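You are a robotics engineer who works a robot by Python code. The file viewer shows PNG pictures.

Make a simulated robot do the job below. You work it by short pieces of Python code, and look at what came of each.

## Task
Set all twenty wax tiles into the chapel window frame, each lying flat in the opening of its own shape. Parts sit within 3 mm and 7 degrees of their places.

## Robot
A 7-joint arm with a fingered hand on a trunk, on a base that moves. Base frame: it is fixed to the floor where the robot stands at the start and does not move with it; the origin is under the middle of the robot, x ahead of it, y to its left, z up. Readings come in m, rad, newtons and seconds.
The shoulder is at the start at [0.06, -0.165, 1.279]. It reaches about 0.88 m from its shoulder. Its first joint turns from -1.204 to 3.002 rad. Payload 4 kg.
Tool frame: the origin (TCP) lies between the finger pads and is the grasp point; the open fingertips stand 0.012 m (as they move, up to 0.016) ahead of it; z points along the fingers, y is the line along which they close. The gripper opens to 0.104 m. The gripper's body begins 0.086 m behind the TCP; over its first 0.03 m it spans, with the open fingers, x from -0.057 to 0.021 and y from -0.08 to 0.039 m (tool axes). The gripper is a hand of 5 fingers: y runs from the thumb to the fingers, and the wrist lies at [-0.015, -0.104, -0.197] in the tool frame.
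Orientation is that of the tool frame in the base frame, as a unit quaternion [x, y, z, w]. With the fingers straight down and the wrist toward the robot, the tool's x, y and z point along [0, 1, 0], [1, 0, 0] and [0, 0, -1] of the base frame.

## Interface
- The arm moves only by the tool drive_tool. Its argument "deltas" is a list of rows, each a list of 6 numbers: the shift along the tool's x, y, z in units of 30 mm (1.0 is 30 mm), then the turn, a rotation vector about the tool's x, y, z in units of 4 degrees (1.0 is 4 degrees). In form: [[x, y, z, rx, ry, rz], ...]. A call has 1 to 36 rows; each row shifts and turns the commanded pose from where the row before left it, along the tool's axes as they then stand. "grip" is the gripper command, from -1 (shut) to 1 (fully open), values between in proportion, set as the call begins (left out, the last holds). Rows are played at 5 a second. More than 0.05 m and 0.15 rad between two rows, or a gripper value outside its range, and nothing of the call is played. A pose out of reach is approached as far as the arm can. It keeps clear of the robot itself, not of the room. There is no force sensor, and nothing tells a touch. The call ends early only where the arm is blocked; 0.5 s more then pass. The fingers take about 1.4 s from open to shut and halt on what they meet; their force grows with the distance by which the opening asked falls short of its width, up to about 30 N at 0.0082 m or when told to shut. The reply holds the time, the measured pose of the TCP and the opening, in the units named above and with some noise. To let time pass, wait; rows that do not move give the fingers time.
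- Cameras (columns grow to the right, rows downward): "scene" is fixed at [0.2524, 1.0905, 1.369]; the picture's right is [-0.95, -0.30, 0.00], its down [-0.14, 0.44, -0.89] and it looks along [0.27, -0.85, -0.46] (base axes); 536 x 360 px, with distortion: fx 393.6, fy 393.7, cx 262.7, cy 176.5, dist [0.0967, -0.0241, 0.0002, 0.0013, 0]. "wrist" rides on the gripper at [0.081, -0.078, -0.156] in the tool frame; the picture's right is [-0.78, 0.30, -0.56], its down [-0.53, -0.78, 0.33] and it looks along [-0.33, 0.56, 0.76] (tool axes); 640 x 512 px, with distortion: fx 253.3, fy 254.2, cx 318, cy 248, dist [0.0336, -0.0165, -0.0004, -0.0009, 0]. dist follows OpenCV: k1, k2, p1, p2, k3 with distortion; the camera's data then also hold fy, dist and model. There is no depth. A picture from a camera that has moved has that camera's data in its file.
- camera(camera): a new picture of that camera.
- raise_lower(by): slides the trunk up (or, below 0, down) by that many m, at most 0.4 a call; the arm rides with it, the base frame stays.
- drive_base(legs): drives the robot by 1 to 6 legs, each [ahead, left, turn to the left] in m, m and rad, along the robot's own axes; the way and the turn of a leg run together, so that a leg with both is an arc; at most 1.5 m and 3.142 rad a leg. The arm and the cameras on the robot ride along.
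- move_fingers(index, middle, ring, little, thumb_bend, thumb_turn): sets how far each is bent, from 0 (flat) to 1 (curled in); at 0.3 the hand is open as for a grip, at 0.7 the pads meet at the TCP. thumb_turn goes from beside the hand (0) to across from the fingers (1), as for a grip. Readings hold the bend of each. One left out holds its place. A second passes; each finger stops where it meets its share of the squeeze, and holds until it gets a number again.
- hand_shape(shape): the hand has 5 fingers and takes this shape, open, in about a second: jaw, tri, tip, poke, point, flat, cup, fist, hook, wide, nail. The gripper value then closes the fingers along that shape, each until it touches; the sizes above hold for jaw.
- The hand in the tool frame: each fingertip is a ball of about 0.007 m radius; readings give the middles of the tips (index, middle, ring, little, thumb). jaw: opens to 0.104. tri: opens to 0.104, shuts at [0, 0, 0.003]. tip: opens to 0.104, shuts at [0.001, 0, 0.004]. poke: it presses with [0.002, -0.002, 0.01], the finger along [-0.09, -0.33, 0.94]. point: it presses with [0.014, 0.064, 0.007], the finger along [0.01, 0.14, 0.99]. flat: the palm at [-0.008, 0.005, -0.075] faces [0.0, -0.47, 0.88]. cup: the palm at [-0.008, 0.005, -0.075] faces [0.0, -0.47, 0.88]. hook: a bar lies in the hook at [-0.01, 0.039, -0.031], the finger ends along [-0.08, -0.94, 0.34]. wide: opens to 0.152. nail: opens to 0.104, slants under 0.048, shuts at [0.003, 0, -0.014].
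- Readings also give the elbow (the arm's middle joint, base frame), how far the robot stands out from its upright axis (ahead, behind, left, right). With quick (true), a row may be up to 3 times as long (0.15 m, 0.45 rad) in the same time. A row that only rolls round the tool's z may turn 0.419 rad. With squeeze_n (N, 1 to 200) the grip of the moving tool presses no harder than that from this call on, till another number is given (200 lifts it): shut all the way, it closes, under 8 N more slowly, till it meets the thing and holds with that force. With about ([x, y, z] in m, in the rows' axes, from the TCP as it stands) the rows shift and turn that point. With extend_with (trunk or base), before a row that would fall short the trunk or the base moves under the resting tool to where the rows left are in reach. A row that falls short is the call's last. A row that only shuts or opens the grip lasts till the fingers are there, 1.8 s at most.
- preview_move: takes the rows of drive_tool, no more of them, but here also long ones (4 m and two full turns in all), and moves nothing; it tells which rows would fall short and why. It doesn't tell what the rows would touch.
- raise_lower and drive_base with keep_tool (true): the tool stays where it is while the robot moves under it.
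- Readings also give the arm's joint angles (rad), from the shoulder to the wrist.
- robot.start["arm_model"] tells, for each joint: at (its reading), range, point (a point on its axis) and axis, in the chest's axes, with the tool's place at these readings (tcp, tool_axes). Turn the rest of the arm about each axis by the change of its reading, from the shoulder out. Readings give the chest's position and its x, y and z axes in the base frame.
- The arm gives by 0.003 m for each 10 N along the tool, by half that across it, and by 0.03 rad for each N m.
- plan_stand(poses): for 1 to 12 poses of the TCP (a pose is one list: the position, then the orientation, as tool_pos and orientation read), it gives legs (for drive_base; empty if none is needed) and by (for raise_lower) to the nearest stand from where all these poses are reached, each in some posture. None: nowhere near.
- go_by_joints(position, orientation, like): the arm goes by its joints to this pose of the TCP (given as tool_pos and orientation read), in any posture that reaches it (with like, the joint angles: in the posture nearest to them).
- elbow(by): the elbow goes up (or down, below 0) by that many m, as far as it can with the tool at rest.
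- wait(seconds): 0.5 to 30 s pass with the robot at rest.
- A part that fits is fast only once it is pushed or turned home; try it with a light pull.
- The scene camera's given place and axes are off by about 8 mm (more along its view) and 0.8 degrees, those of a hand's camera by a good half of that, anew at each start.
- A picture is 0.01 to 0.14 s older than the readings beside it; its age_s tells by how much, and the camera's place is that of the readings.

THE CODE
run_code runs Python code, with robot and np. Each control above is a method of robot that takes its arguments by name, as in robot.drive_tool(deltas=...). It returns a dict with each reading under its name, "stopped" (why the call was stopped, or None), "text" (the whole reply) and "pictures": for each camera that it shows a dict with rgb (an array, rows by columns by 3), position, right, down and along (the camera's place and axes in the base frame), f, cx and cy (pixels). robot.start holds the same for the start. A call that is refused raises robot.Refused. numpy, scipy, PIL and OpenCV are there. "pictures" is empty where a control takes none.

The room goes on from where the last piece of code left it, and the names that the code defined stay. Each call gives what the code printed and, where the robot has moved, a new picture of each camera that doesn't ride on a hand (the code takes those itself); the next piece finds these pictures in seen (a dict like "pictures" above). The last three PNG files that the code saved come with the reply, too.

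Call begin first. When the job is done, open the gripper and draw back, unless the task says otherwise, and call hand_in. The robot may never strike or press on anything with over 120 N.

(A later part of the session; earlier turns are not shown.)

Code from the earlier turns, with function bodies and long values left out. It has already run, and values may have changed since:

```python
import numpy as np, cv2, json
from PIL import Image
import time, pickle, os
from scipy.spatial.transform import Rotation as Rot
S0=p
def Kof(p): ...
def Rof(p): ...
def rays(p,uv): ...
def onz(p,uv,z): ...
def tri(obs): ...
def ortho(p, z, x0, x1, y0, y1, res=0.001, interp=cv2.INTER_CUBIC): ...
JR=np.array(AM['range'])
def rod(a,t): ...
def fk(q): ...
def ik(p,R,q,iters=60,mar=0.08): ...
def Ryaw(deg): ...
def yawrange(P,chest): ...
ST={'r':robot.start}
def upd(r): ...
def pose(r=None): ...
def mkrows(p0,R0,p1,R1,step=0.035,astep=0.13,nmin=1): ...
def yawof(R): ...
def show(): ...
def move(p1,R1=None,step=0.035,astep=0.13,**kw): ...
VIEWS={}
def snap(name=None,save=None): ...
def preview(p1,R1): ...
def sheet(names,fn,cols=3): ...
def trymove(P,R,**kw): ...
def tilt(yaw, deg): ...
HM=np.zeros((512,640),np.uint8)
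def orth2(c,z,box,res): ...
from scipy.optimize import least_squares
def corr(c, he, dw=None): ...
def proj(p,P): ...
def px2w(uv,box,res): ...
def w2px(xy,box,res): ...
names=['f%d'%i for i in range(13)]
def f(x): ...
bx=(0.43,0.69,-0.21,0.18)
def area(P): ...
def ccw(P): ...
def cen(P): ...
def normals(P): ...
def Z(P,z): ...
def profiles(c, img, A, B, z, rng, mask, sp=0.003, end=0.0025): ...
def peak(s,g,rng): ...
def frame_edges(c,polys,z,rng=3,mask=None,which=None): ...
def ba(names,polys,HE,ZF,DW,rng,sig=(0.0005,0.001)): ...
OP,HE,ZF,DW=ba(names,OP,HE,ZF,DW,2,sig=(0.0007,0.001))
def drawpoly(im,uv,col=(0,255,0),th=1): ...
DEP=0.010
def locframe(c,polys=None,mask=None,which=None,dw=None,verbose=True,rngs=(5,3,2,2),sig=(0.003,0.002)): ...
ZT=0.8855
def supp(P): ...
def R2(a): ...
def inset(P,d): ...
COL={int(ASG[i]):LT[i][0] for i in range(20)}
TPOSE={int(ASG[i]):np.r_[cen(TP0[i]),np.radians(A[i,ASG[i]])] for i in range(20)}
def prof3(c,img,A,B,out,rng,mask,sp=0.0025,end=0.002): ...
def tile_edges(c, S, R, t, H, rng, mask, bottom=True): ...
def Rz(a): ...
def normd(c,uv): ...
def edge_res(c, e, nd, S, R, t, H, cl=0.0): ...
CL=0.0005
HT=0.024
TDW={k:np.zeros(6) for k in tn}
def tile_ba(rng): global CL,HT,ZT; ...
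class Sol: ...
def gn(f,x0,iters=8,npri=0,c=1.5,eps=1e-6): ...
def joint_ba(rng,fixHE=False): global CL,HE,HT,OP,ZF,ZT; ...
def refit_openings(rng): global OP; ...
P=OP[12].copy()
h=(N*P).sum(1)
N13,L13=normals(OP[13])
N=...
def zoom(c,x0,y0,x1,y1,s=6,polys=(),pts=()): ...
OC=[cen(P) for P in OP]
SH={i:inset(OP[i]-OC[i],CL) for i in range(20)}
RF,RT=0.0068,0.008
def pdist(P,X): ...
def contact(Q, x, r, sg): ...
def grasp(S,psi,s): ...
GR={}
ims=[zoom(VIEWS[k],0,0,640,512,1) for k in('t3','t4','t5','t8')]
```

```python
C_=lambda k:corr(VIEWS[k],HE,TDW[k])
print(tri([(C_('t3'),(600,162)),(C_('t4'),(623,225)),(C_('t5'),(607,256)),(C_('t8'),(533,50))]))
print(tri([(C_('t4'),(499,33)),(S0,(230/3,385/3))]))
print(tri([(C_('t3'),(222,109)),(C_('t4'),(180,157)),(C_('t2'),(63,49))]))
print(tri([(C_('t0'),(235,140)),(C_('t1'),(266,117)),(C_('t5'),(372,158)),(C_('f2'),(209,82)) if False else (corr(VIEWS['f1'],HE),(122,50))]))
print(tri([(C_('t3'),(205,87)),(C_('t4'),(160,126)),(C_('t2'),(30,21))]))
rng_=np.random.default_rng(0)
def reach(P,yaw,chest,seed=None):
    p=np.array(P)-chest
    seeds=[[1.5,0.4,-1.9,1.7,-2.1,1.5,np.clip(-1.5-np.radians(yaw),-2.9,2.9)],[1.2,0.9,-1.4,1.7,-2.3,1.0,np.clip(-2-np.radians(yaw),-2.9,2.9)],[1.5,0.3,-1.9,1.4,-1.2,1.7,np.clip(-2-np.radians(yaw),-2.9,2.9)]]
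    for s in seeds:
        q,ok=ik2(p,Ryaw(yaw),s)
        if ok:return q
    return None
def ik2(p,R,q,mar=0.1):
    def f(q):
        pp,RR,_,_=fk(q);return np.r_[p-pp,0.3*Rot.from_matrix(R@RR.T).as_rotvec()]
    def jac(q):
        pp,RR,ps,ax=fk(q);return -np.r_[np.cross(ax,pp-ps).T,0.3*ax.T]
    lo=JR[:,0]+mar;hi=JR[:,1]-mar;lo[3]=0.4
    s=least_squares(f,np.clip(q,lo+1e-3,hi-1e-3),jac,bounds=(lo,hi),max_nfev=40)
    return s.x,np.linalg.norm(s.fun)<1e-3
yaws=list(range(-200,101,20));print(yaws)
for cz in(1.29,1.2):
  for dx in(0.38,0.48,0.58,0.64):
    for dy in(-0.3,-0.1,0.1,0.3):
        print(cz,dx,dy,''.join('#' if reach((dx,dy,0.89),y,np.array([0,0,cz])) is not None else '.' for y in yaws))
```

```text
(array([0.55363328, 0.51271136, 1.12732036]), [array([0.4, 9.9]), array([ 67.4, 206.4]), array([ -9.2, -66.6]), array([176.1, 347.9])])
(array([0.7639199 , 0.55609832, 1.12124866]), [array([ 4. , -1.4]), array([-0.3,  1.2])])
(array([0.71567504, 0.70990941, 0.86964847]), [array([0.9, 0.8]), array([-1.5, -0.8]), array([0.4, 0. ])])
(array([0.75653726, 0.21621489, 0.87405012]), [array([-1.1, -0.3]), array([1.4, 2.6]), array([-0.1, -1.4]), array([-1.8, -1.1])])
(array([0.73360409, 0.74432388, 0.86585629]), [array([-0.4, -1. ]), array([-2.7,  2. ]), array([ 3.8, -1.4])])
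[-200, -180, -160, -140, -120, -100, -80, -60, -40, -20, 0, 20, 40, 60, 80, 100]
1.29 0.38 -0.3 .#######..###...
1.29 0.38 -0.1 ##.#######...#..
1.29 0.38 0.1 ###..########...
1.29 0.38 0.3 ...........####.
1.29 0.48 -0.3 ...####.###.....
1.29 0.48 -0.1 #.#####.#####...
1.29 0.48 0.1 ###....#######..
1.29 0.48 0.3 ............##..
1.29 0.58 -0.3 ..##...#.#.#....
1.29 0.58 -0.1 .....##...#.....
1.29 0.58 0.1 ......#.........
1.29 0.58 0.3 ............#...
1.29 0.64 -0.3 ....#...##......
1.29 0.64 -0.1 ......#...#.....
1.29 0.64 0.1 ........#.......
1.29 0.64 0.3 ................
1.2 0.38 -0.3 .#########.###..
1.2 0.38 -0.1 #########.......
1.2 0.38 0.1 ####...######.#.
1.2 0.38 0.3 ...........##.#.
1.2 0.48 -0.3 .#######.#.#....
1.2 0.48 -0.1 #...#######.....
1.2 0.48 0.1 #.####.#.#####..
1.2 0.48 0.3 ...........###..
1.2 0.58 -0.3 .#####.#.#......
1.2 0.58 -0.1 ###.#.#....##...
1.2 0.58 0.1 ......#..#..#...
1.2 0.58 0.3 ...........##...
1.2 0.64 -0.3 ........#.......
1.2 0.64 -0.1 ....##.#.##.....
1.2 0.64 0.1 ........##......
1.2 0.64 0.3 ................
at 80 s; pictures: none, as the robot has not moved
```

```python
for k in('f3','f9','t4','t14'):
    rd=VIEWS[k]['read'];pp,RR,_,_=fk(rd['joint angles']);Rc=np.array(rd['chest axes']).T
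    print(np.round(Rc@pp+rd['chest position']-rd['tool_pos'],4))
def ik2(p,R,q,mar=0.1,iters=80):
    lo=JR[:,0]+mar;hi=JR[:,1]-mar;lo[3]=0.4
    q=np.clip(np.array(q,float),lo,hi)
    for k in range(iters):
        pp,RR,ps,ax=fk(q)
        e=np.r_[p-pp,0.2*Rot.from_matrix(R@RR.T).as_rotvec()]
        if np.linalg.norm(e)<5e-4: return q,True
        J=np.r_[np.cross(ax,pp-ps).T,0.2*ax.T];w=np.ones(7)
        for _ in range(3):
            Jw=J*w;dq=Jw.T@np.linalg.solve(Jw@Jw.T+(1e-5+0.01*e@e)*np.eye(6),e)
            b=((q<=lo+1e-6)&(dq<0))|((q>=hi-1e-6)&(dq>0))
            if not b.any():break
            w[b]=0
        q=np.clip(q+dq*min(1,0.4/np.abs(dq).max()),lo,hi)
    return q,False
print(yaws)
for cz in(1.29,1.2):
  for dx in(0.38,0.48,0.58,0.64):
    for dy in(-0.3,-0.1,0.1,0.3):
        print(cz,dx,dy,''.join('#' if reach((dx,dy,0.89),y,np.array([0,0,cz])) is not None else '.' for y in yaws))
```

```text
[-0.0015  0.0031  0.0004]
[-0.0019  0.0041  0.0015]
[-0.0022  0.0037 -0.0006]
[-0.0024  0.0052  0.0021]
[-200, -180, -160, -140, -120, -100, -80, -60, -40, -20, 0, 20, 40, 60, 80, 100]
1.29 0.38 -0.3 ########..##....
1.29 0.38 -0.1 ##########..##..
1.29 0.38 0.1 ###############.
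1.29 0.38 0.3 ...........####.
1.29 0.48 -0.3 ############....
1.29 0.48 -0.1 #############...
1.29 0.48 0.1 ##############..
1.29 0.48 0.3 ...........###..
1.29 0.58 -0.3 ..##########....
1.29 0.58 -0.1 ...##########...
1.29 0.58 0.1 ......#######...
1.29 0.58 0.3 ............#...
1.29 0.64 -0.3 ....#######.....
1.29 0.64 -0.1 .....#######....
1.29 0.64 0.1 ........#####...
1.29 0.64 0.3 ................
1.2 0.38 -0.3 ########.#####..
1.2 0.38 -0.1 #########...##..
1.2 0.38 0.1 ###############.
1.2 0.38 0.3 ...........####.
1.2 0.48 -0.3 ############....
1.2 0.48 -0.1 #############...
1.2 0.48 0.1 ##############..
1.2 0.48 0.3 ...........###..
1.2 0.58 -0.3 .##########.....
1.2 0.58 -0.1 #############...
1.2 0.58 0.1 ......#######...
1.2 0.58 0.3 ...........##...
1.2 0.64 -0.3 ....#######.....
1.2 0.64 -0.1 ....########....
1.2 0.64 0.1 .......######...
1.2 0.64 0.3 ................
at 80 s; pictures: none, as the robot has not moved
```

```python
def wrap(a,lo=-230): return (a-lo)%360+lo
RAD=np.array([RT,RF,RF]);SGN=np.array([-1,1,1])
def tile_xy(i,tp=None):
    tp=TPOSE[i] if tp is None else tp
    return SH[i]@R2(tp[2]).T+tp[:2]
def cab_clear(xy,yaw):
    R=Ryaw(yaw);m=1
    for p,r in(((0.081,-0.078,-0.156),0.035),((-0.015,-0.104,-0.197),0.065),((0,0.05,-0.05),0.025),((-0.045,0.04,-0.07),0.02)):
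        q=R@np.array(p);x=xy[0]+q[0];y=xy[1]+q[1]
        dx=0.765+(0.556-np.clip(y,0.28,0.56))*0.06-x;dy=max(0.28-y,y-0.56,0)
        m=min(m,np.hypot(max(dx,0),dy)-r)
    return m
def yawcost(y,x):
    lo=-150 if x<0.6 else -115
    hi=50 if x<0.6 else 40
    if y<lo or y>hi: return 99
    return max(0,(y-20))/8+max(0,(-100-y))/15
PL={}
def prep(i):
    G=GR[i];n=len(G)
    tips=np.array([g['tips'] for g in G]);psi=np.array([g['psi'] for g in G]);u=np.c_[np.cos(np.radians(psi)),np.sin(np.radians(psi))]
    dins=np.full((n,20),10.);clr=np.full((n,20),50.);Rm=R2(TPOSE[i][2])
    for k in range(20):
        if k==i:continue
        if np.linalg.norm(OC[k]-OC[i])<0.1:
            X=tips+OC[i]+0.002*SGN[None,:,None]*u[:,None,:]
            d=np.maximum(pdist(SH[k]+OC[k],X.reshape(-1,2))[0].reshape(n,3)-0.0007,0)
            h=np.where(d<RAD,np.sqrt(np.maximum(RAD**2-d**2,0)),-(d-RAD)*3)
            dins[:,k]=np.minimum(10,(10-np.array([1.7,3.3,3.3])-h*1000).min(1))
        if np.linalg.norm(TPOSE[k][:2]-TPOSE[i][:2])<0.12:
            m=[]
            for o in(0,0.005):
                X=(tips+o*SGN[None,:,None]*u[:,None,:])@Rm.T+TPOSE[i][:2]
                m.append((pdist(tile_xy(k),X.reshape(-1,2))[0].reshape(n,3)-RAD).min(1)*1000)
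            clr[:,k]=np.min(m,0)
    base=np.array([g['q']/4+max(0,g['q0']-18)/2+yawcost(wrap(g['psi']),OC[i][0]) for g in G])
    pk=[]
    for g in G:
        y=wrap(g['psi']+np.degrees(TPOSE[i][2]));xy=Rm@g['tcp']+TPOSE[i][:2]
        pk.append(yawcost(y,xy[0])+(99 if cab_clear(xy,y)<0.015 else 0))
    PL[i]=(base,np.array(pk),dins,clr)
for i in range(20):prep(i)
from functools import lru_cache
NB={i:[k for k in range(20) if PL[i][2][:,k].min()<10 or PL[i][3][:,k].min()<4] for i in range(20)}
@lru_cache(None)
def bestg(i,placed):
    base,pk,dins,clr=PL[i]
    d=dins[:,list(placed)].min(1) if placed else np.full(len(base),10.)
    rest=[k for k in NB[i] if k not in placed]
    c=clr[:,rest].min(1) if rest else np.full(len(base),50.)
    pc=np.minimum(pk+np.maximum(0,3-c)*3,6)
    tot=base+np.maximum(0,5-d)*1.2+pc
    j=int(tot.argmin());return float(tot[j]),j,float(d[j]),float(c[j]),bool(pc[j]>=6)
def ocost(o):
    s=set();t=0
    for i in o: t+=bestg(i,tuple(k for k in NB[i] if k in s))[0];s.add(i)
    return t
import random
best=(1e9,None)
for rep in range(4):
    o=list(range(20));random.shuffle(o);c=ocost(o)
    for it in range(15000):
        T=3*(1-it/15000)+0.02;o2=o[:];o2.insert(random.randrange(20),o2.pop(random.randrange(20)));c2=ocost(o2)
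        if c2<c or random.random()<np.exp((c-c2)/T):o,c=o2,c2
        if c<best[0]:best=(c,o[:])
    print(c)
ORDER=best[1];s=set();PLAN={}
for i in ORDER:
    t,j,d,c,rg=bestg(i,tuple(k for k in NB[i] if k in s));s.add(i);g=GR[i][j];PLAN[i]=g
    print(i,COL[i],'cost %.1f q0 %.0f s %.0f du %.1f w %.0f place %d pick %d dins %.1f clr %.1f'%(t,g['q0'],g['s']*1000,g['du']*1000,g['w']*1000,wrap(g['psi']),wrap(g['psi']+np.degrees(TPOSE[i][2])),d,c),'REGRASP' if rg else '')
```

```text
112.39575104065001
113.33236911504773
113.33236911504773
112.39575104065001
0 yellow cost 1.0 q0 4 s 0 du 0.2 w 44 place 4 pick 4 dins 10.0 clr 4.9 
19 green cost 9.5 q0 13 s 1 du 1.0 w 43 place -24 pick -161 dins 10.0 clr 46.5 REGRASP
4 yellow cost 2.4 q0 7 s 0 du 1.9 w 30 place -108 pick -35 dins 10.0 clr 50.0 
12 blue cost 8.9 q0 11 s 0 du 2.2 w 35 place -96 pick 90 dins 10.0 clr 50.0 REGRASP
7 green cost 3.1 q0 10 s 0 du 3.0 w 35 place -56 pick -107 dins 10.0 clr 31.6 
11 purple cost 5.3 q0 17 s -7 du 4.9 w 37 place -12 pick 8 dins 7.1 clr 50.0 
13 red cost 9.5 q0 11 s 4 du 3.4 w 41 place -76 pick -208 dins 10.0 clr 13.0 REGRASP
18 pink cost 4.7 q0 6 s 0 du 1.7 w 44 place -148 pick -43 dins 10.0 clr 7.0 
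2 green cost 3.5 q0 13 s 0 du 4.1 w 38 place -88 pick -26 dins 10.0 clr 37.2 
6 orange cost 7.1 q0 14 s 0 du 2.5 w 33 place 48 pick -98 dins 10.0 clr 50.0 
1 blue cost 4.1 q0 15 s -1 du 3.5 w 45 place 16 pick -11 dins 10.0 clr 50.0 
9 purple cost 6.9 q0 3 s 0 du 1.0 w 36 place 4 pick -178 dins 10.0 clr 50.0 REGRASP
3 pink cost 2.0 q0 7 s 0 du 2.2 w 44 place 4 pick -86 dins 10.0 clr 50.0 
15 yellow cost 5.5 q0 16 s 2 du 6.9 w 53 place -112 pick 12 dins 9.2 clr 23.9 
8 red cost 2.0 q0 5 s -2 du 0.0 w 52 place 24 pick -66 dins 10.0 clr 50.0 
17 orange cost 0.4 q0 1 s 2 du 0.2 w 43 place -44 pick -15 dins 10.0 clr 50.0 
16 blue cost 12.9 q0 3 s 0 du 0.9 w 40 place -44 pick -219 dins -0.1 clr 62.8 REGRASP
5 purple cost 6.3 q0 16 s 0 du 2.6 w 50 place -44 pick -29 dins 3.3 clr 50.0 
10 red cost 7.9 q0 7 s 0 du 2.1 w 41 place -84 pick -81 dins -0.0 clr 50.0 
14 orange cost 9.7 q0 8 s 0 du 1.6 w 44 place -28 pick -123 dins -0.0 clr 50.0
at 80 s; pictures: none, as the robot has not moved
```

```python
def cap(m,c,A,B,ra,rb):
    for t in np.linspace(0,1,8):
        P=A+(B-A)*t;r=ra+(rb-ra)*t;u=proj(c,P)[0]
        cv2.circle(m,(int(round(u[0])),int(round(u[1]))),int(r/((P-c['position'])@c['along'])*c['f']*1.05+2.5),1,-1)
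def handmask(c0):
    c=corr(c0,HE);p,R=pose(c0['read']);F=np.array(c0['read']['fingertips']);W=lambda v:p+R@np.array(v)
    m=np.zeros((512,640),np.uint8)
    cv2.fillPoly(m,[np.array([(368,225),(378,203),(400,196),(425,202),(580,315),(640,312),(640,512),(490,512),(480,458),(425,415),(408,355),(355,383),(330,370),(329,335),(345,295),(366,280),(368,265),(376,255)])],1)
    for k in(0,1):
        a=F[k];b=a+[0.001,0.009,-0.017];d=np.array([a[0]+0.002,0.026+a[1]*0.8,-0.036]);e=np.array([a[0],0.035+a[1]*0.3,-0.07])
        cap(m,c,W(a),W(b),0.007,0.008);cap(m,c,W(b),W(d),0.008,0.009);cap(m,c,W(d),W(e),0.009,0.01)
    a=F[4];b=a+[0,-0.006,-0.018];d=np.array([0,a[1]*0.5-0.025,-0.05])
    cap(m,c,W(a),W(b),0.0085,0.0095);cap(m,c,W(b),W(d),0.0095,0.0125)
    return m
def campose_tool():
    # given camera pose in the tool frame, averaged
    ts=[];Rs=[]
    for k,c in VIEWS.items():
        p,R=pose(c['read']);ts.append(R.T@(c['position']-p));Rs.append(R.T@Rof(c))
    return np.mean(ts,0),Rot.from_matrix(np.array(Rs)).mean().as_matrix(),np.std(ts,0)
CT,CR,sd=campose_tool();print(CT,sd)
CT2=CT+CR@HE[:3];CR2=CR@Rot.from_rotvec(HE[3:]).as_matrix()
def toolfromcam(c):
    R=Rof(c)@CR2.T;return c['position']-R@CT2,R
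r=upd(robot.hand_shape(shape='tri'));upd(robot.drive_tool(deltas=[[0]*6]*3,grip=-0.1))
move([0.55,0.02,0.93],Ryaw(-20))
def vis(dw=None):
    c=snap();m=handmask(c);dw=locframe(c,mask=m,verbose=False,dw=dw)
    p,R=toolfromcam(corr(c,HE,dw));p0,R0=toolfromcam(corr(c,HE))
    print('vis',np.round(p*1000,2),np.round(np.degrees(Rot.from_matrix(R@Ryaw(-20).T).as_rotvec()),2),' read',np.round(p0*1000,2),np.round(np.degrees(Rot.from_matrix(R0@Ryaw(-20).T).as_rotvec()),2))
    return c,m
def rel(dp,dr=(0,0,0),n=1,**kw):
    p0,R0=pose();R1=Rot.from_rotvec(np.radians(dr)).as_matrix()@R0
    return upd(robot.drive_tool(deltas=mkrows(p0,R0,p0+np.array(dp),R1,nmin=n),**kw))
c,m=vis();vis()
for d,dr in[((0,0,0),(0,0,0)),((0.0005,0,0),(0,0,0)),((0.0005,0,0),(0,0,0)),((-0.001,0,0),(0,0,0)),((0,0.001,0),(0,0,0)),((0,-0.0005,0),(0,0,0)),((0,0,0),(0,0,1)),((0,0,-0.003),(0,0,0)),((0,0,-0.003),(0,0,0)),((0,0,-0.003),(0,0,0)),((0,0,0.006),(0,0,0))]:
    rel(d,dr);print(d,dr);vis()
im=c['rgb'].copy();im[m>0]=im[m>0]//2+np.array([0,100,0],np.uint8)
Image.fromarray(im).resize((1280,1024)).save('z.png')
```

```text
[ 0.08157114 -0.07692225 -0.15605251] [0.00098313 0.00085025 0.00065251]
vis [549.36  21.34 933.37] [-0.2  -0.17  0.29]  read [549.31  20.44 932.68] [-0.28 -0.16  0.33]
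vis [549.31  21.29 933.32] [-0.22 -0.17  0.28]  read [549.29  20.42 932.58] [-0.29 -0.15  0.32]
(0, 0, 0) (0, 0, 0)
vis [549.31  21.32 933.32] [-0.22 -0.16  0.29]  read [549.19  20.42 932.58] [-0.29 -0.15  0.33]
(0.0005, 0, 0) (0, 0, 0)
vis [549.1   20.93 932.6 ] [-0.2  -0.13  0.29]  read [549.28  21.32 932.63] [-0.18 -0.08  0.21]
(0.0005, 0, 0) (0, 0, 0)
vis [550.78  20.62 932.1 ] [-0.2  -0.13  0.28]  read [551.06  21.16 931.87] [-0.18  0.01  0.28]
(-0.001, 0, 0) (0, 0, 0)
vis [550.16  21.13 932.46] [-0.21 -0.15  0.28]  read [550.69  21.28 931.74] [-0.15 -0.17  0.31]
(0, 0.001, 0) (0, 0, 0)
vis [549.45  21.77 932.44] [-0.2  -0.16  0.3 ]  read [549.59  22.17 932.06] [-0.19 -0.08  0.33]
(0, -0.0005, 0) (0, 0, 0)
vis [549.46  21.72 932.44] [-0.19 -0.15  0.29]  read [549.69  22.05 932.07] [-0.2  -0.08  0.32]
(0, 0, 0) (0, 0, 1)
vis [549.78  21.52 932.56] [-0.09 -0.1   1.1 ]  read [549.47  21.   932.32] [-0.07 -0.06  1.07]
(0, 0, -0.003) (0, 0, 0)
vis [549.91  21.9  929.38] [-0.09 -0.04  1.11]  read [549.63  22.21 929.63] [-0.04 -0.02  1.12]
(0, 0, -0.003) (0, 0, 0)
vis [549.83  21.35 924.97] [ 0.58 -3.14  2.68]  read [550.19  22.18 927.74] [-0.04 -0.04  1.18]
(0, 0, -0.003) (0, 0, 0)
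vis [547.66  21.2  918.77] [ 0.24 -5.44  2.33]  read [549.73  22.49 922.82] [0.01 0.   1.04]
(0, 0, 0.006) (0, 0, 0)
vis [545.46  19.9  928.97] [ 2.79 -4.43  3.96]  read [550.07  21.91 927.35] [-0.02 -0.08  1.04]
at 97 s; pictures: scene, z.png
```

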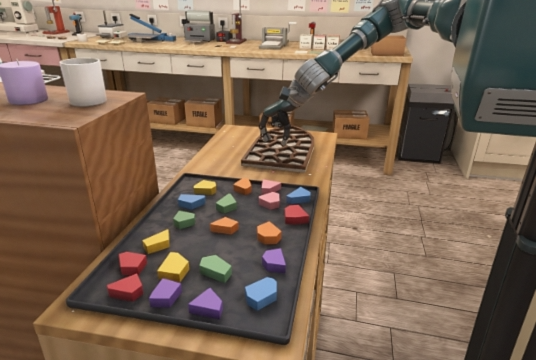

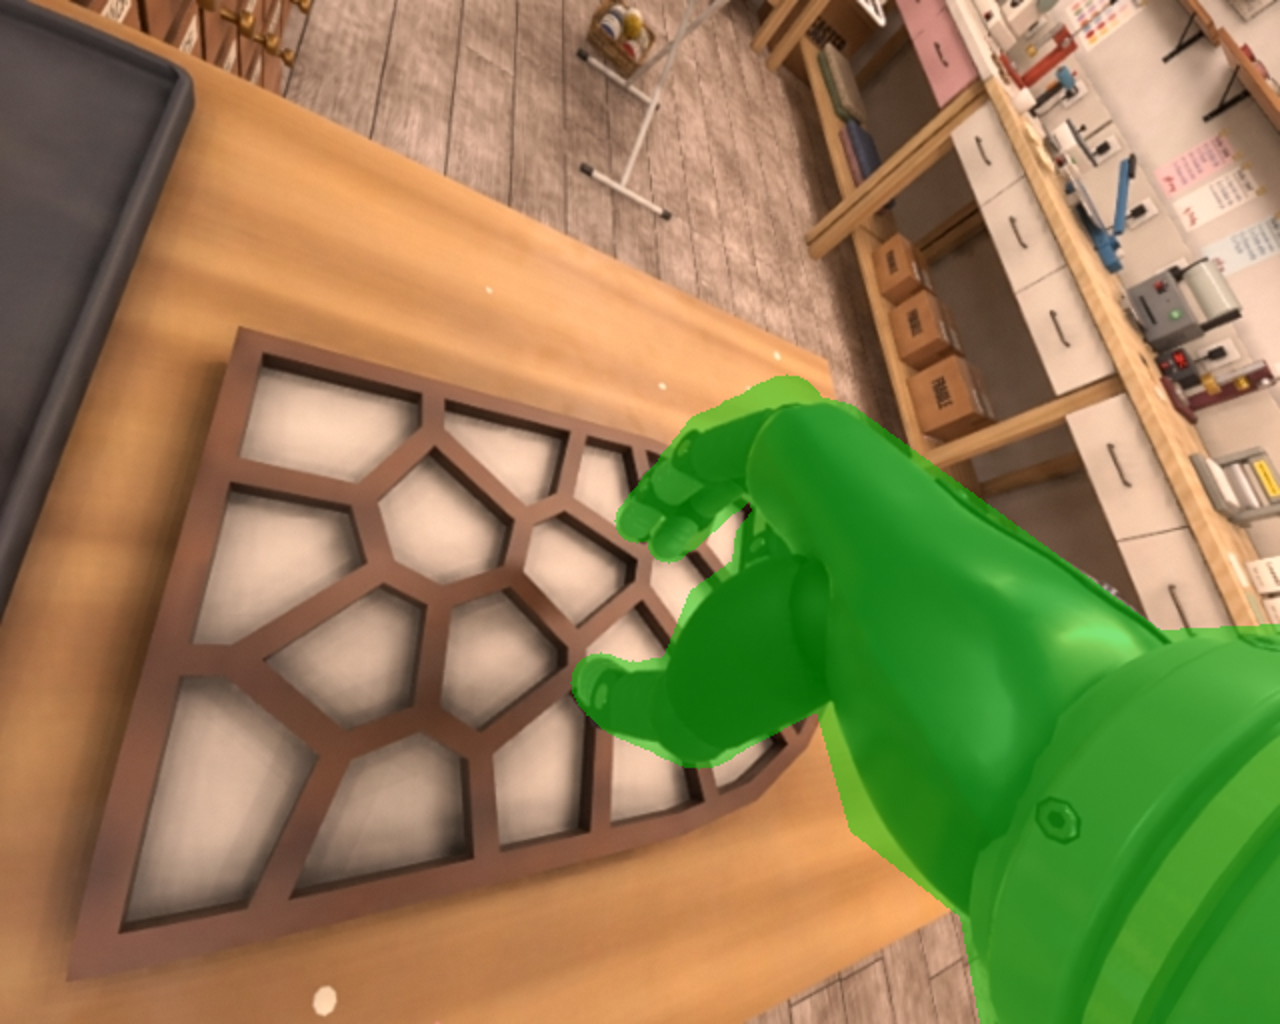

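```python
show()
c=snap('m0')
s1=robot.camera(camera='scene')['pictures']['scene']
upd(robot.wait(seconds=3))
c2=snap('m1')
s2=robot.camera(camera='scene')['pictures']['scene']
Image.fromarray(np.hstack([zoom(s,200,100,350,200,4) for s in(S0,s1,s2)])).save('s.png')
b2=(0.38,0.78,-0.3,0.24)
im=ortho(corr(c2,HE),ZF,*b2,0.0005)
for P in OP: drawpoly(im,w2px(P,b2,0.0005))
Image.fromarray(im).save('o.png')
Image.fromarray(np.hstack([c['rgb'],c2['rgb']])).save('w.png')
```

```text
p [0.5504 0.022  0.9284] yaw -19.0 z [ 0.001 -0.002 -1.   ] w 0.0475 q [1.651, 1.127, -2.154, 1.981, -2.506, 0.988, -1.531] t 96.9
at 101 s; pictures: scene, s.png, o.png, w.png
```

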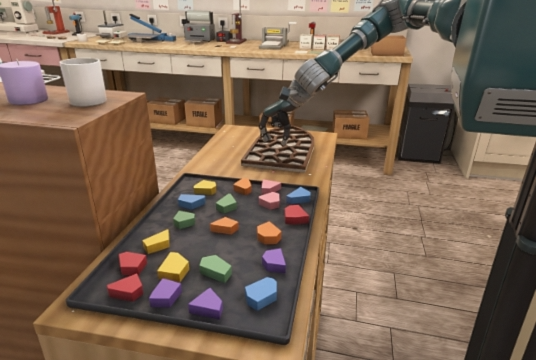

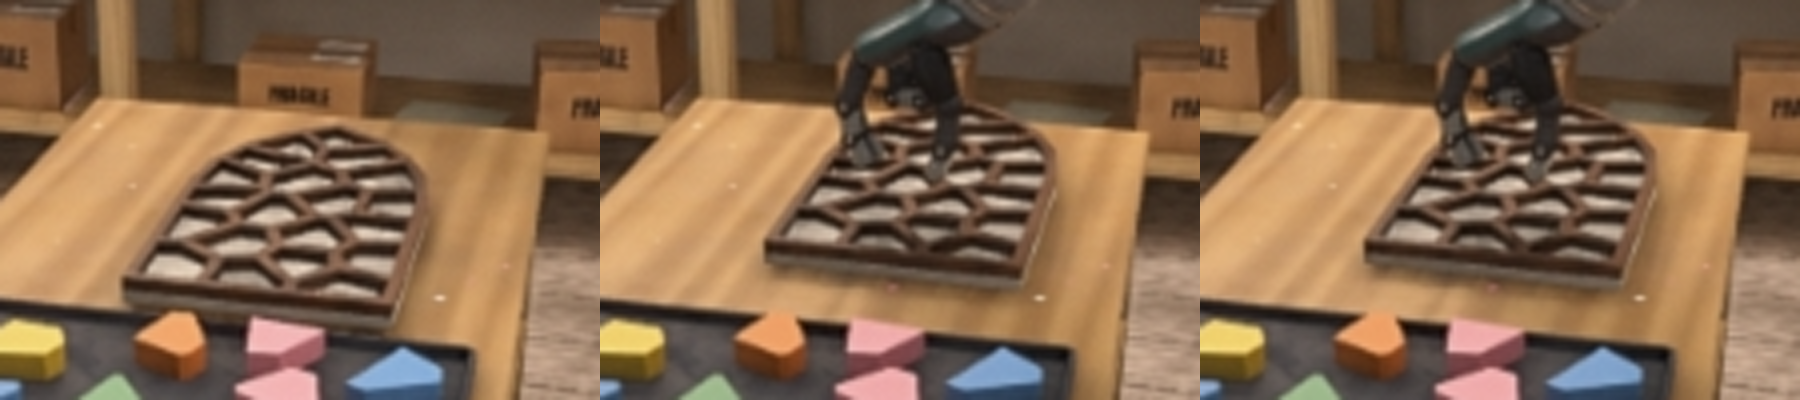

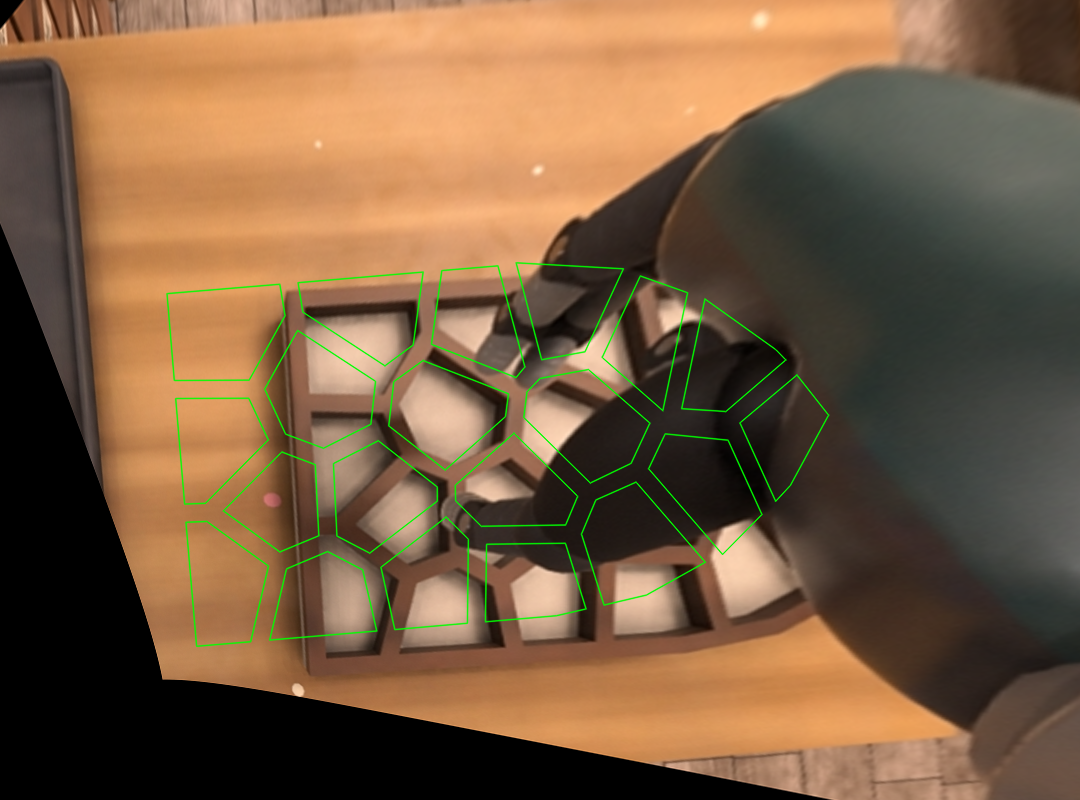

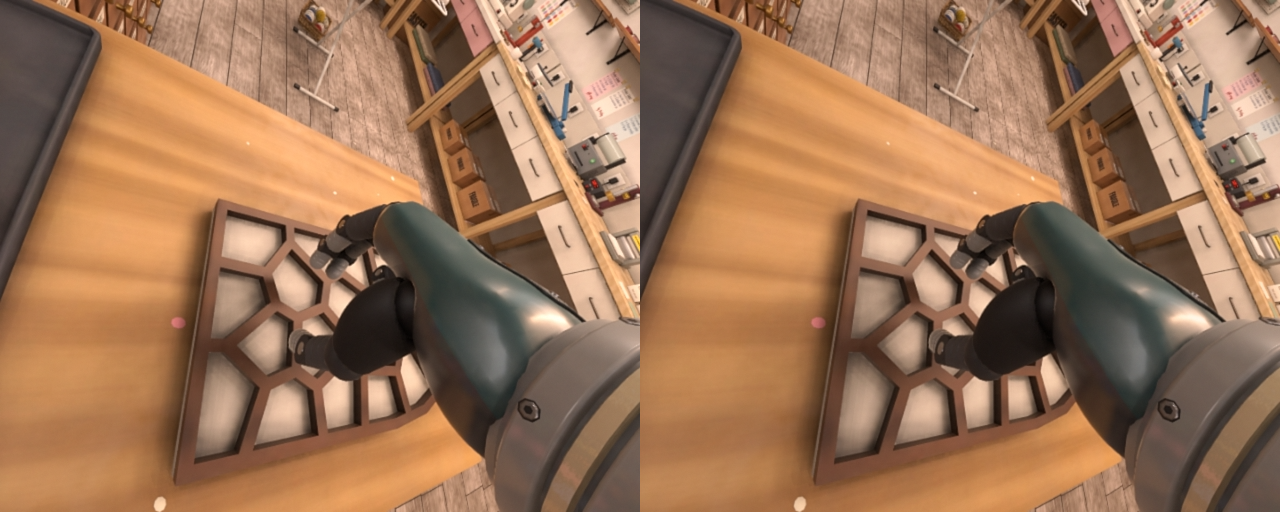

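```python
FA=0.0
def moveframe(a,t,piv):
    global OP,OC,FA
    OP=[(P-piv)@R2(a).T+piv+t for P in OP];OC=[cen(P) for P in OP];FA+=a
OP_first=[P.copy() for P in OP]
a=px2w([(167,293),(197,646)],b2,0.0005);b=px2w([(307,308),(327,656)],b2,0.0005)
ang=lambda v:np.arctan2(v[1],v[0])
moveframe(ang(b[1]-b[0])-ang(a[1]-a[0]),b.mean(0)-a.mean(0),a.mean(0))
mv=[]
for P,y in[((0.55,0.0,0.96),-20),((0.55,-0.1,0.97),-20),((0.52,-0.06,0.97),-60)]:
    if trymove(P,Ryaw(y)): mv.append(snap())
def refit_frame(vs):
    for it in range(3):
        ds=[]
        for c in vs:
            dw=locframe(c,mask=handmask(c),verbose=(it==2));cc=corr(c,HE);piv=np.mean(OC,0)
            # displacement of the map at the frame centre
            X=np.r_[piv,ZF];d=dw[:3]+np.cross(dw[3:],X-cc['position']);ds.append([d[0],d[1],dw[5]])
        d=np.mean(ds,0);moveframe(-d[2],-d[:2],piv)
    print('frame centre',np.mean(OC,0),'shift',np.mean(OC,0)-np.mean([cen(P) for P in OP_first],0),'FA',np.degrees(FA))
refit_frame(mv)
c=mv[1];cc=corr(c,HE,locframe(c,mask=handmask(c)))
b3=(0.42,0.68,-0.29,0.11)
im=ortho(cc,ZF,*b3,0.00025)
for P in OP: drawpoly(im,w2px(P,b3,0.00025))
Image.fromarray(im).save('o.png')
```

```text
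p [ 0.5502 -0.001   0.9596] yaw -19.6 z [-0.001  0.009 -1.   ] w 0.0475 q [1.717, 1.206, -2.138, 1.995, -2.417, 0.986, -1.642] t 101.7
p [ 0.5514 -0.1003  0.9735] yaw -20.1 z [ 0.001  0.006 -1.   ] w 0.0473 q [1.758, 1.382, -2.117, 1.852, -2.276, 0.845, -1.976] t 103.2
p [ 0.517  -0.0597  0.9698] yaw -59.6 z [ 0.001  0.002 -1.   ] w 0.0473 q [1.662, 1.215, -2.042, 1.995, -2.337, 1.433, -1.138] t 105.3
frame n 491 med 0.064 dw [ 0.19  0.06 -0.09 -0.07 -3.03  0.99]
frame n 562 med 0.068 dw [-1.06  0.28  1.89 -1.04 -0.26  0.99]
frame n 607 med 0.058 dw [ 0.15 -0.05 -0.54 -0.42  0.31 -1.98]
frame centre [ 0.54748295 -0.06207369] shift [-0.00922807 -0.06786502] FA -1.2238091685133539
frame n 562 med 0.068 dw [-1.06  0.28  1.89 -1.04 -0.26  0.99]
at 106 s; pictures: scene, o.png
```

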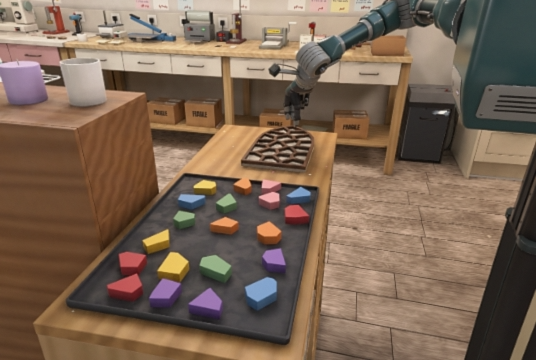

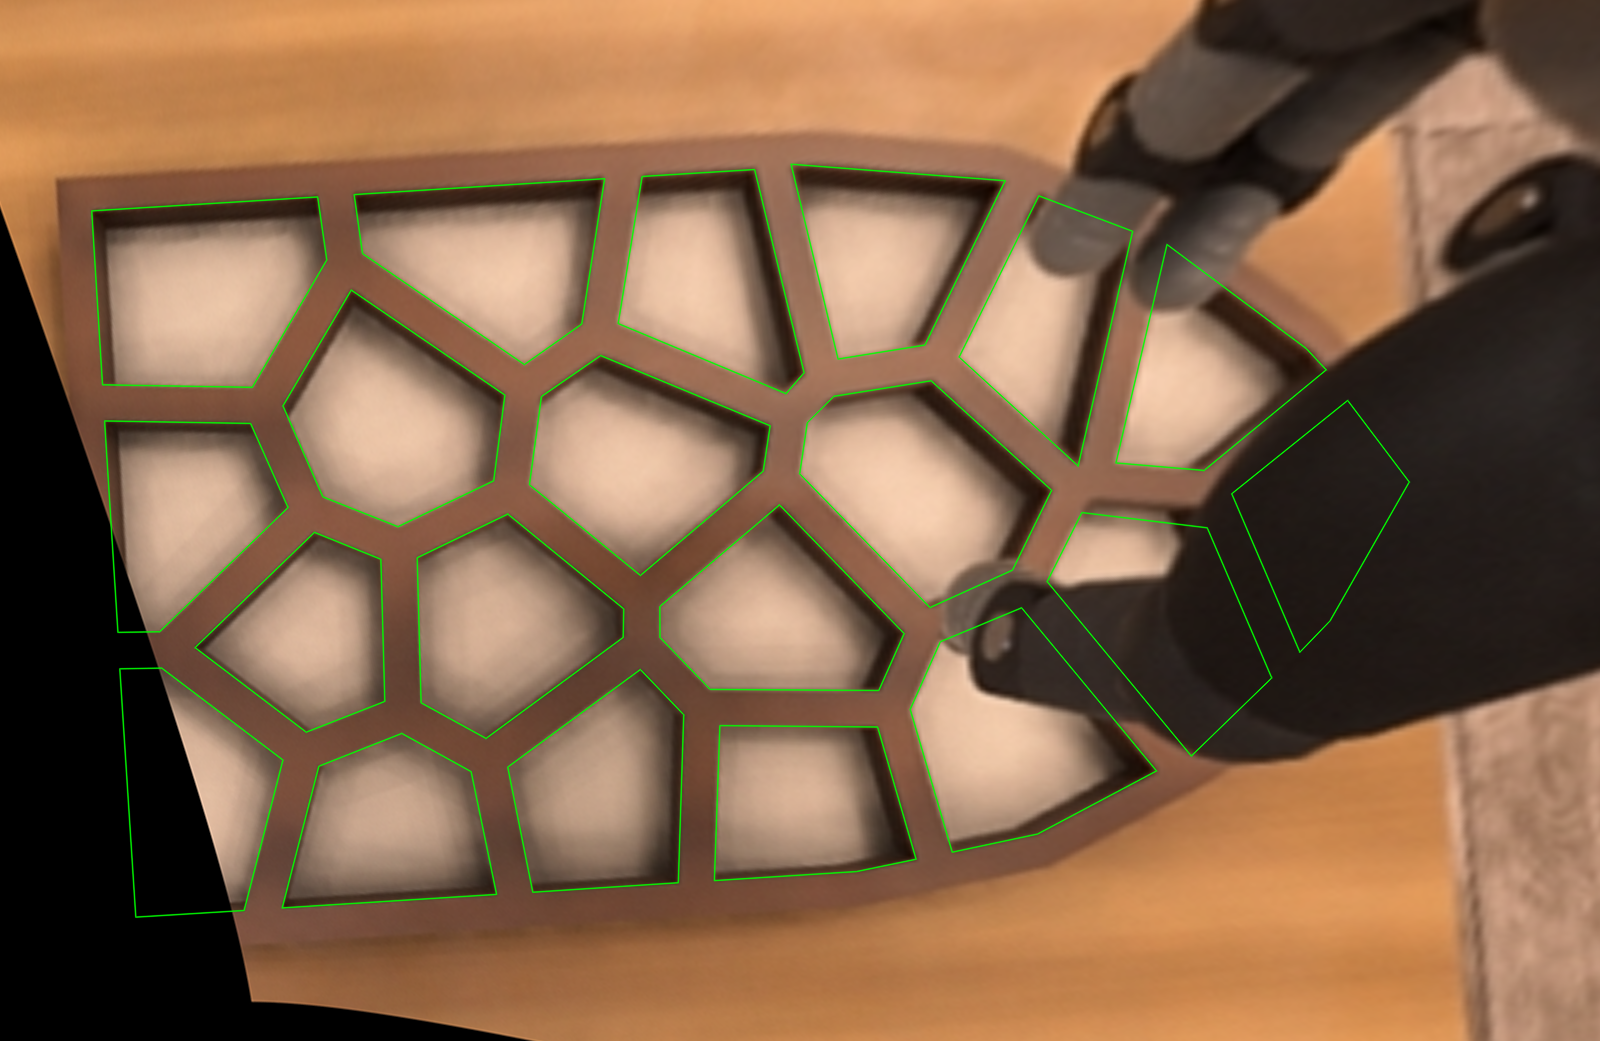

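```python
def fix7(OPx):
    P=OPx[7].copy();N,L=normals(P);h=(N*P).sum(1);N5,_=normals(OPx[5]);N[3]=-N5[0];h[3]=-(N5[0]@OPx[5][0])-0.00906
    OPx[7]=np.array([np.linalg.solve(np.array([N[k-1],N[k]]),[h[k-1],h[k]]) for k in range(5)])
c7=cen(OP_first[7]);fix7(OP);fix7(OP_first);OC=[cen(P) for P in OP]
TPOSE[7][:2]+=R2(TPOSE[7][2])@(cen(OP_first[7])-c7)
SH={i:inset(OP_first[i]-cen(OP_first[i]),CL) for i in range(20)}
OUT0=ccw(px2w([(58,194),(812,128),(1007,141),(1187,204),(1339,316),(1459,464),(1368,630),(1236,768),(1066,860),(878,903),(123,968)],bx,0.00025))
for rng in(3,2,2):
    q=[]
    for k in names+['t0','t1','t11','t12','t13','t14']:
        c=corr(VIEWS[k],HE,{**DW,**TDW}[k]);e=tile_edges(c,OUT0,np.eye(3),np.r_[0,0,ZF],0.010,rng,HM,bottom=False)
        if len(e):q.append(np.c_[e[:,:2],onz(c,e[:,2:4],ZF)[:,:2]])
    q=np.vstack(q);j=q[:,0].astype(int);m=len(OUT0);P0=OUT0.copy()
    def f(x):
        V=x.reshape(-1,2);t=V[(j+1)%m]-V[j];t/=np.linalg.norm(t,axis=1,keepdims=True)
        return np.r_[((q[:,2:4]-V[j])*np.c_[t[:,1],-t[:,0]]).sum(1)*1000/0.3,(V-P0).ravel()/0.002]
    s=gn(f,P0.ravel(),npri=2*m);OUT0=s.x.reshape(-1,2);rr=s.fun[:len(q)]*0.3
    print([(kd,int((q[:,1]==kd).sum()),round(float(np.median(rr[q[:,1]==kd])),3),round(float(np.median(np.abs(rr[q[:,1]==kd]))),3)) for kd in(0,1)])
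OUTS=OUT0-cen(OP_first[0])   # in the frame's own axes, about opening 0
PLACED={}   # i -> (dx,dy,dtheta) in the frame's own axes
ZP=ZF-DEP+HT
def placed_pose(i,d=None):
    d=PLACED[i] if d is None else d
    return Rz(FA+d[2]),np.r_[OC[i]+R2(FA)@d[:2],ZP]
def hull(m,c,S,R,t,H,th=5):
    T=Z(S,0)@R.T+t;P=np.vstack([T,T-R[:,2]*H])
    if ((P-c['position'])@c['along']).min()<0.03:return
    u=proj(c,P)
    if np.abs(u).max()>3000:return
    h=cv2.convexHull(np.round(u).astype(np.int32));cv2.fillConvexPoly(m,h,1)
    if th:cv2.polylines(m,[h],True,1,th)
def locscene(c0,held=None,dw=None,skip=(),rngs=(5,3,2),extra=None):
    # camera correction against the frame; held=(i,Rc,tc) in camera axes
    dw=np.zeros(6) if dw is None else dw.copy();m0=handmask(c0)
    for rng in rngs:
        c=corr(c0,HE,dw);m1=m0.copy();Rc=Rof(c)
        if held: hull(m1,c,SH[held[0]],Rc@held[1],Rc@held[2]+c['position'],HT,7)
        for i in skip: hull(m1,c,SH[i]*1.15,*placed_pose(i,np.zeros(3))[:1],np.r_[OC[i],ZP+0.01],0.02,7)
        m2=m1.copy()
        for i in PLACED:
            if i not in skip:hull(m2,c,SH[i],*placed_pose(i),HT-DEP,5)
        G=[]
        e=frame_edges(c,OP,ZF,rng,m2,[i for i in range(20) if i not in PLACED and i not in skip])
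        if len(e):
            A=np.array([OP[int(i)][int(j)] for i,j in e[:,:2]]);B=np.array([OP[int(i)][(int(j)+1)%len(OP[int(i)])] for i,j in e[:,:2]])
            G.append((Z(A,ZF),Z(B-A,0),e[:,2:4],np.full(len(e),0.25)))
        def addp(S,R,t,H,m,sg):
            e=tile_edges(c,S,R,t,H,rng,m,bottom=False)
            if len(e):
                j=e[:,0].astype(int);T=Z(S,0)@R.T+t;G.append((T[j],T[(j+1)%len(S)]-T[j],e[:,2:4],np.full(len(e),sg)))
        addp(OUTS,Rz(FA),np.r_[OC[0],ZF],0.01,m2,0.35)
        for i in PLACED:
            if i not in skip:addp(SH[i],*placed_pose(i),HT-DEP,m1,0.5)
        if not G:return None,dict(n=0,med=9)
        A,D,uv,sg=[np.concatenate([g[k] for g in G]) for k in range(4)];nd=normd(c,uv)
        def f(x):
            cc=corr(c0,HE,x);m=np.cross(A-cc['position'],D)@Rof(cc)
            return np.r_[(m*nd).sum(1)/np.linalg.norm(m[:,:2],axis=1)*c['f']/sg,x/np.repeat([0.002,0.002],3)]
        s=gn(f,dw,iters=3,npri=6);dw=s.x
    r=np.abs(s.fun[:-6]*sg)
    return dw,dict(n=len(r),med=round(float(np.median(r)),3),inl=round(float((r<0.4).mean()),2))
def fit_tile(c,i,R,t,mask,sig,rngs=(4,3,2),bottom=True,H=None):
    # free pose of a tile (top centre t), with priors sig=(xy,z,tilt,yaw) about the guess
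    H=H or HT;x=np.zeros(6);sg=np.array([sig[0],sig[0],sig[1],sig[2],sig[2],sig[3]])
    P=lambda x:(Rot.from_rotvec(x[3:]).as_matrix()@R,t+x[:3])
    for rng in rngs:
        e=tile_edges(c,SH[i],*P(x),H,rng,mask,bottom)
        if len(e)<8:return R,t,dict(n=len(e),med=9,inl=0)
        nd=normd(c,e[:,2:4])
        s=gn(lambda x:np.r_[edge_res(c,e,nd,SH[i],*P(x),H)/0.25,x/sg],x,iters=3,npri=6);x=s.x
    r=np.abs(s.fun[:-6]*0.25)
    return (*P(x),dict(n=len(r),med=round(float(np.median(r)),3),inl=round(float((r<0.4).mean()),2),sd=np.round(np.sqrt(np.diag(s.cov))*1000,2).tolist()))
def prism(i,R,t,H=None):
    T=Z(SH[i],0)@R.T+t;return [(T,(0,255,0)),(T-R[:,2]*(H or HT),(255,255,255))]
for c in mv: t0=time.time();dw,inf=locscene(c);print(np.round(dw*1000,2),inf,time.time()-t0)
```

```text
[(0, 3543, -0.004, 0.082), (1, 240, -0.022, 0.07)]
[(0, 3532, -0.003, 0.08), (1, 239, -0.023, 0.066)]
[(0, 3530, -0.004, 0.08), (1, 239, -0.023, 0.066)]
[ 0.33  0.05 -0.1  -0.06 -2.46  0.99] {'n': 630, 'med': 0.067, 'inl': 0.98} 0.5510287284851074
[-1.    0.25  1.86 -0.94 -0.06  1.06] {'n': 741, 'med': 0.067, 'inl': 0.98} 0.8817625045776367
[ 0.1  -0.03 -0.59 -0.53  0.11 -2.  ] {'n': 840, 'med': 0.057, 'inl': 0.99} 0.9422967433929443
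at 106 s; pictures: none, as the robot has not moved
```

```python
ONTRAY=set(range(20));BX=0.05;ZS=0.955
def base(): return np.array(ST['r']['robot x, y, heading'])
def dyfor(yaw): return float(np.interp(yaw,[-150,-100,-50,0,40],[-0.15,-0.12,-0.06,0.03,0.1]))
def go(P,yaw,step=0.04):
    # yaw is unwrapped, so that the turn goes the way the joints allow
    p0,R0=pose();y0=wrap(yawof(R0),-200);P=np.array(P,float)
    k=2 if abs(yaw-y0)>150 else 1
    rows=[];pa,Ra=p0,R0
    for j in range(1,k+1):
        pb=p0+(P-p0)*j/k;Rb=Ryaw(y0+(yaw-y0)*j/k);rows+=mkrows(pa,Ra,pb,Rb,step,0.14);pa,Ra=pb,Rb
    pv=robot.preview_move(deltas=rows[:36])
    if not pv['text'].startswith('every row is in reach'): raise RuntimeError('reach: '+pv['text'])
    for j in range(0,len(rows),36):
        r=upd(robot.drive_tool(deltas=rows[j:j+36]))
        if r['stopped']: raise RuntimeError(r['stopped'])
def drive_to(x,y):
    b=base();d=R2(-b[2])@(np.array([x,y])-b[:2])
    r=upd(robot.drive_base(legs=[[float(d[0]),float(d[1]),float(-b[2])]]))
    if r['stopped']: raise RuntimeError(r['stopped'])
def travel(xy,yaw,z=None):
    p,R=pose();y0=wrap(yawof(R),-200)
    if p[2]<ZS-0.006: go([p[0],p[1],ZS],y0,0.02)
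    p,R=pose()
    if p[0]>0.57: go([0.55,p[1],ZS],y0)
    dy=dyfor(yaw);by=xy[1]-dy;bxx=float(np.clip(xy[0]-0.46,-0.02,BX if by>0.35 else 0.08));b=base()
    if abs(by-b[1])>0.05 or abs(bxx-b[0])>0.03:
        go([min(0.54,b[0]+0.47),b[1]+dy,ZS],yaw);drive_to(bxx,by)
    else: go([min(0.54,b[0]+0.47),xy[1],ZS],yaw)
    go([xy[0],xy[1],ZS],yaw)
    if z is not None: go([xy[0],xy[1],z],yaw,0.02)
def traypose(i): return Rz(TPOSE[i][2]),np.r_[TPOSE[i][:2],ZT]
def loctray(c0,dw=None,skip=(),rngs=(5,3,2),held=None):
    dw=np.zeros(6) if dw is None else dw.copy();m=handmask(c0)
    if held:
        c=corr(c0,HE);hull(m,c,SH[held[0]],Rof(c)@held[1],Rof(c)@held[2]+c['position'],HT,7)
    for rng in rngs:
        c=corr(c0,HE,dw);E=[]
        for i in ONTRAY:
            if i in skip or np.linalg.norm(TPOSE[i][:2]-c['position'][:2])>0.24:continue
            e=tile_edges(c,SH[i],*traypose(i),HT,rng,m)
            if len(e)>5:E.append((i,e,normd(c,e[:,2:4]),traypose(i)))
        if not E:return dw,dict(n=0,med=9,inl=0)
        def f(x):
            cc=corr(c0,HE,x);return np.concatenate([edge_res(cc,e,nd,SH[i],*tp,HT)/0.3 for i,e,nd,tp in E]+[x/np.repeat([0.001,0.0015],3)])
        s=gn(f,dw,iters=3,npri=6);dw=s.x
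    r=np.abs(s.fun[:-6]*0.3)
    return dw,dict(n=len(r),med=round(float(np.median(r)),3),inl=round(float((r<0.4).mean()),2))
def setw(w,n=3,**kw): return upd(robot.drive_tool(deltas=[[0]*6]*n,grip=float(np.clip(w/0.052-1,-1,1)),**kw))
def graspgoal(i,g,dz):
    tp=TPOSE[i];return np.r_[R2(tp[2])@g['tcp']+tp[:2],ZT+dz],wrap(g['psi']+np.degrees(tp[2]),-200)
def looktile(i,verbose=True):
    c0=snap();dw,inf=loctray(c0);c=corr(c0,HE,dw)
    R,t,inf2=fit_tile(c,i,*traypose(i),handmask(c0),(0.003,0.0001,0.001,0.05))
    ch=np.r_[(t[:2]-TPOSE[i][:2])*1000,wrap(np.degrees(np.arctan2(R[1,0],R[0,0])-TPOSE[i][2]),-180)]
    if verbose:print(' tray',inf,'dw',np.round(dw[:3]*1000,1),'tile',inf2['n'],inf2['med'],inf2['inl'],'moved',np.round(ch,1))
    if inf2['inl']<0.6 or inf2['n']<20: ST['bad']=c;raise RuntimeError('tile not found')
    TPOSE[i]=np.r_[t[:2],np.arctan2(R[1,0],R[0,0])]
    return c
def relto(c,P,R1,gain=1.0,step=0.01,**kw):
    p,R=toolfromcam(c)
    r=upd(robot.drive_tool(deltas=mkrows(p,R,p+(P-p)*gain,R1,step),**kw))
    if r['stopped']: raise RuntimeError(r['stopped'])
def crop(c,polys=(),pts=(),s=5): return zoom(c,255,225,385,385,s,polys,pts)
def tipdraw(c):
    p,R=toolfromcam(c);return [(p+R@np.array(c['read']['fingertips'][k]),r,(0,255,255)) for k,r in((0,RF),(1,RF),(4,RT))]
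def approach(i,g,dz=0.0):
    P,yaw=graspgoal(i,g,dz)
    travel(P[:2],yaw);setw(g['w']+g['du']+0.010)
    go([P[0],P[1],ZT+0.03],yaw,0.02)
    c=looktile(i);P,yaw=graspgoal(i,g,dz);relto(c,P+[0,0,0.014],Ryaw(yaw))
    c=looktile(i);P,yaw=graspgoal(i,g,dz);print(' above: off',np.round((toolfromcam(c)[0]-P)*1000,1))
    return c
i=0;g=PLAN[0];c=approach(i,g);show()
Image.fromarray(crop(c,prism(i,*traypose(i)),tipdraw(c))).save('z.png')
```

```text
tray {'n': 511, 'med': 0.101, 'inl': 0.97} dw [ 0.9 -0.7  0.1] tile 89 0.055 0.99 moved [-0.1  0.1  0.1]
 tray {'n': 477, 'med': 0.092, 'inl': 0.95} dw [1.4 0.6 0.8] tile 89 0.059 0.99 moved [-0.   0.  -0.1]
 above: off [-0.7 -0.1 14.3]
p [0.5815 0.5858 0.8989] yaw 4.3 z [ 0.    -0.006 -1.   ] w 0.0536 q [1.473, 0.37, -2.016, 1.773, -2.498, 1.126, -1.419] t 117.0
at 117 s; pictures: scene, z.png
```

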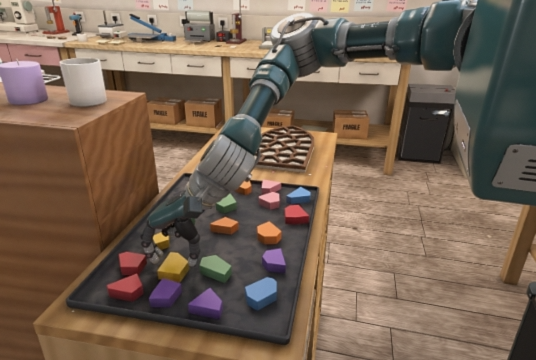

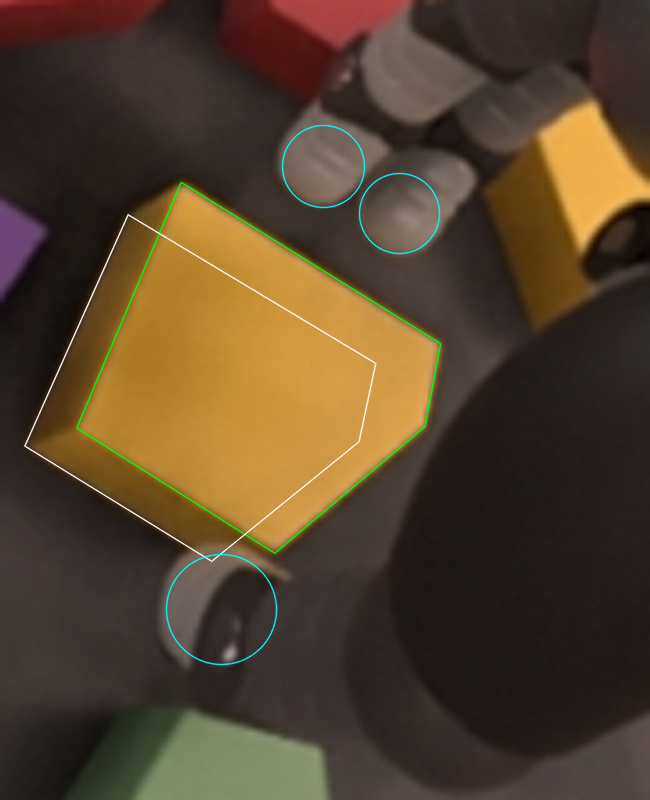

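```python
HELD={}
def tocam(c,R,t): Rc=Rof(c);return Rc.T@R,Rc.T@(t-c['position'])
def fromcam(c,R,t): Rc=Rof(c);return Rc@R,Rc@t+c['position']
def rv(R): return np.degrees(Rot.from_matrix(R).as_rotvec())
def inhand(c,sig=(0.002,0.002,0.05,0.05),rngs=(4,3,2),tag='',store=True):
    i=HELD['i'];R0,t0=fromcam(c,HELD['R'],HELD['t'])
    R,t,inf=fit_tile(c,i,R0,t0,handmask(c.get('raw',c)),sig,rngs)
    print(' hand',tag,inf['n'],inf['med'],inf['inl'],'d',np.round((t-t0)*1000,2),np.round(rv(R@R0.T),2),'sd',inf.get('sd'))
    if store and inf['inl']>0.6: HELD['R'],HELD['t']=tocam(c,R,t)
    return R,t,inf
_corr=corr
def corr(c,he,dw=None):
    d=_corr(c,he,dw);d['raw']=c.get('raw',c);return d
def grab(i,g,c,dz=0.0,F=6):
    P,yaw=graspgoal(i,g,dz);relto(c,P,Ryaw(yaw),step=0.007)
    c=looktile(i);P,yaw=graspgoal(i,g,dz);off=toolfromcam(c)[0]-P;print(' down: off',np.round(off*1000,1))
    if abs(off[2])>0.0009 or np.abs(off[:2]).max()>0.0015:
        relto(c,P,Ryaw(yaw));c=looktile(i);print(' down: off',np.round((toolfromcam(c)[0]-P)*1000,1))
    HELD['i']=i;HELD['R'],HELD['t']=tocam(c,*traypose(i))
    upd(robot.drive_tool(deltas=[[0]*6],grip=-1,squeeze_n=F))
    c1=corr(snap(),HE);print(' closed w',ST['r']['grip_width'],ST['r']['fingertips'][:2],ST['r']['fingertips'][4]);inhand(c1,tag='closed')
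    rel((0,0,0.016),n=3);c2=corr(snap(),HE);R,t,inf=inhand(c2,tag='lifted');print(' tilt',np.round(np.degrees(R[:2,2]),2),'w',ST['r']['grip_width'])
    ONTRAY.discard(i)
    return c1,c2,R,t
c1,c2,R,t=grab(i,g,c)
Image.fromarray(np.hstack([crop(c1,(),tipdraw(c1)),crop(c2,prism(i,R,t),tipdraw(c2))])).save('z.png')
```

```text
tray {'n': 444, 'med': 0.11, 'inl': 0.93} dw [ 1.1 -1.4  0.2] tile 74 0.084 0.99 moved [ 0.  0. -0.]
 down: off [-0.7  0.5  0.1]
 closed w 0.0391 [[0.0095, 0.0259, 0.0045], [-0.0092, 0.027, 0.0041]] [0.0007, -0.0289, 0.0031]
 hand closed 52 0.051 0.98 d [-1.22 -0.1  -0.67] [-0.07 -0.26  0.48] sd [0.18, 0.13, 0.41, 3.49, 4.64, 2.76]
 hand lifted 52 0.072 0.9 d [-0.04  0.12 -0.37] [-0.23 -0.29 -0.19] sd [0.2, 0.14, 0.46, 3.76, 4.94, 3.02]
 tilt [-0.6   0.38] w 0.0388
at 122 s; pictures: scene, z.png
```

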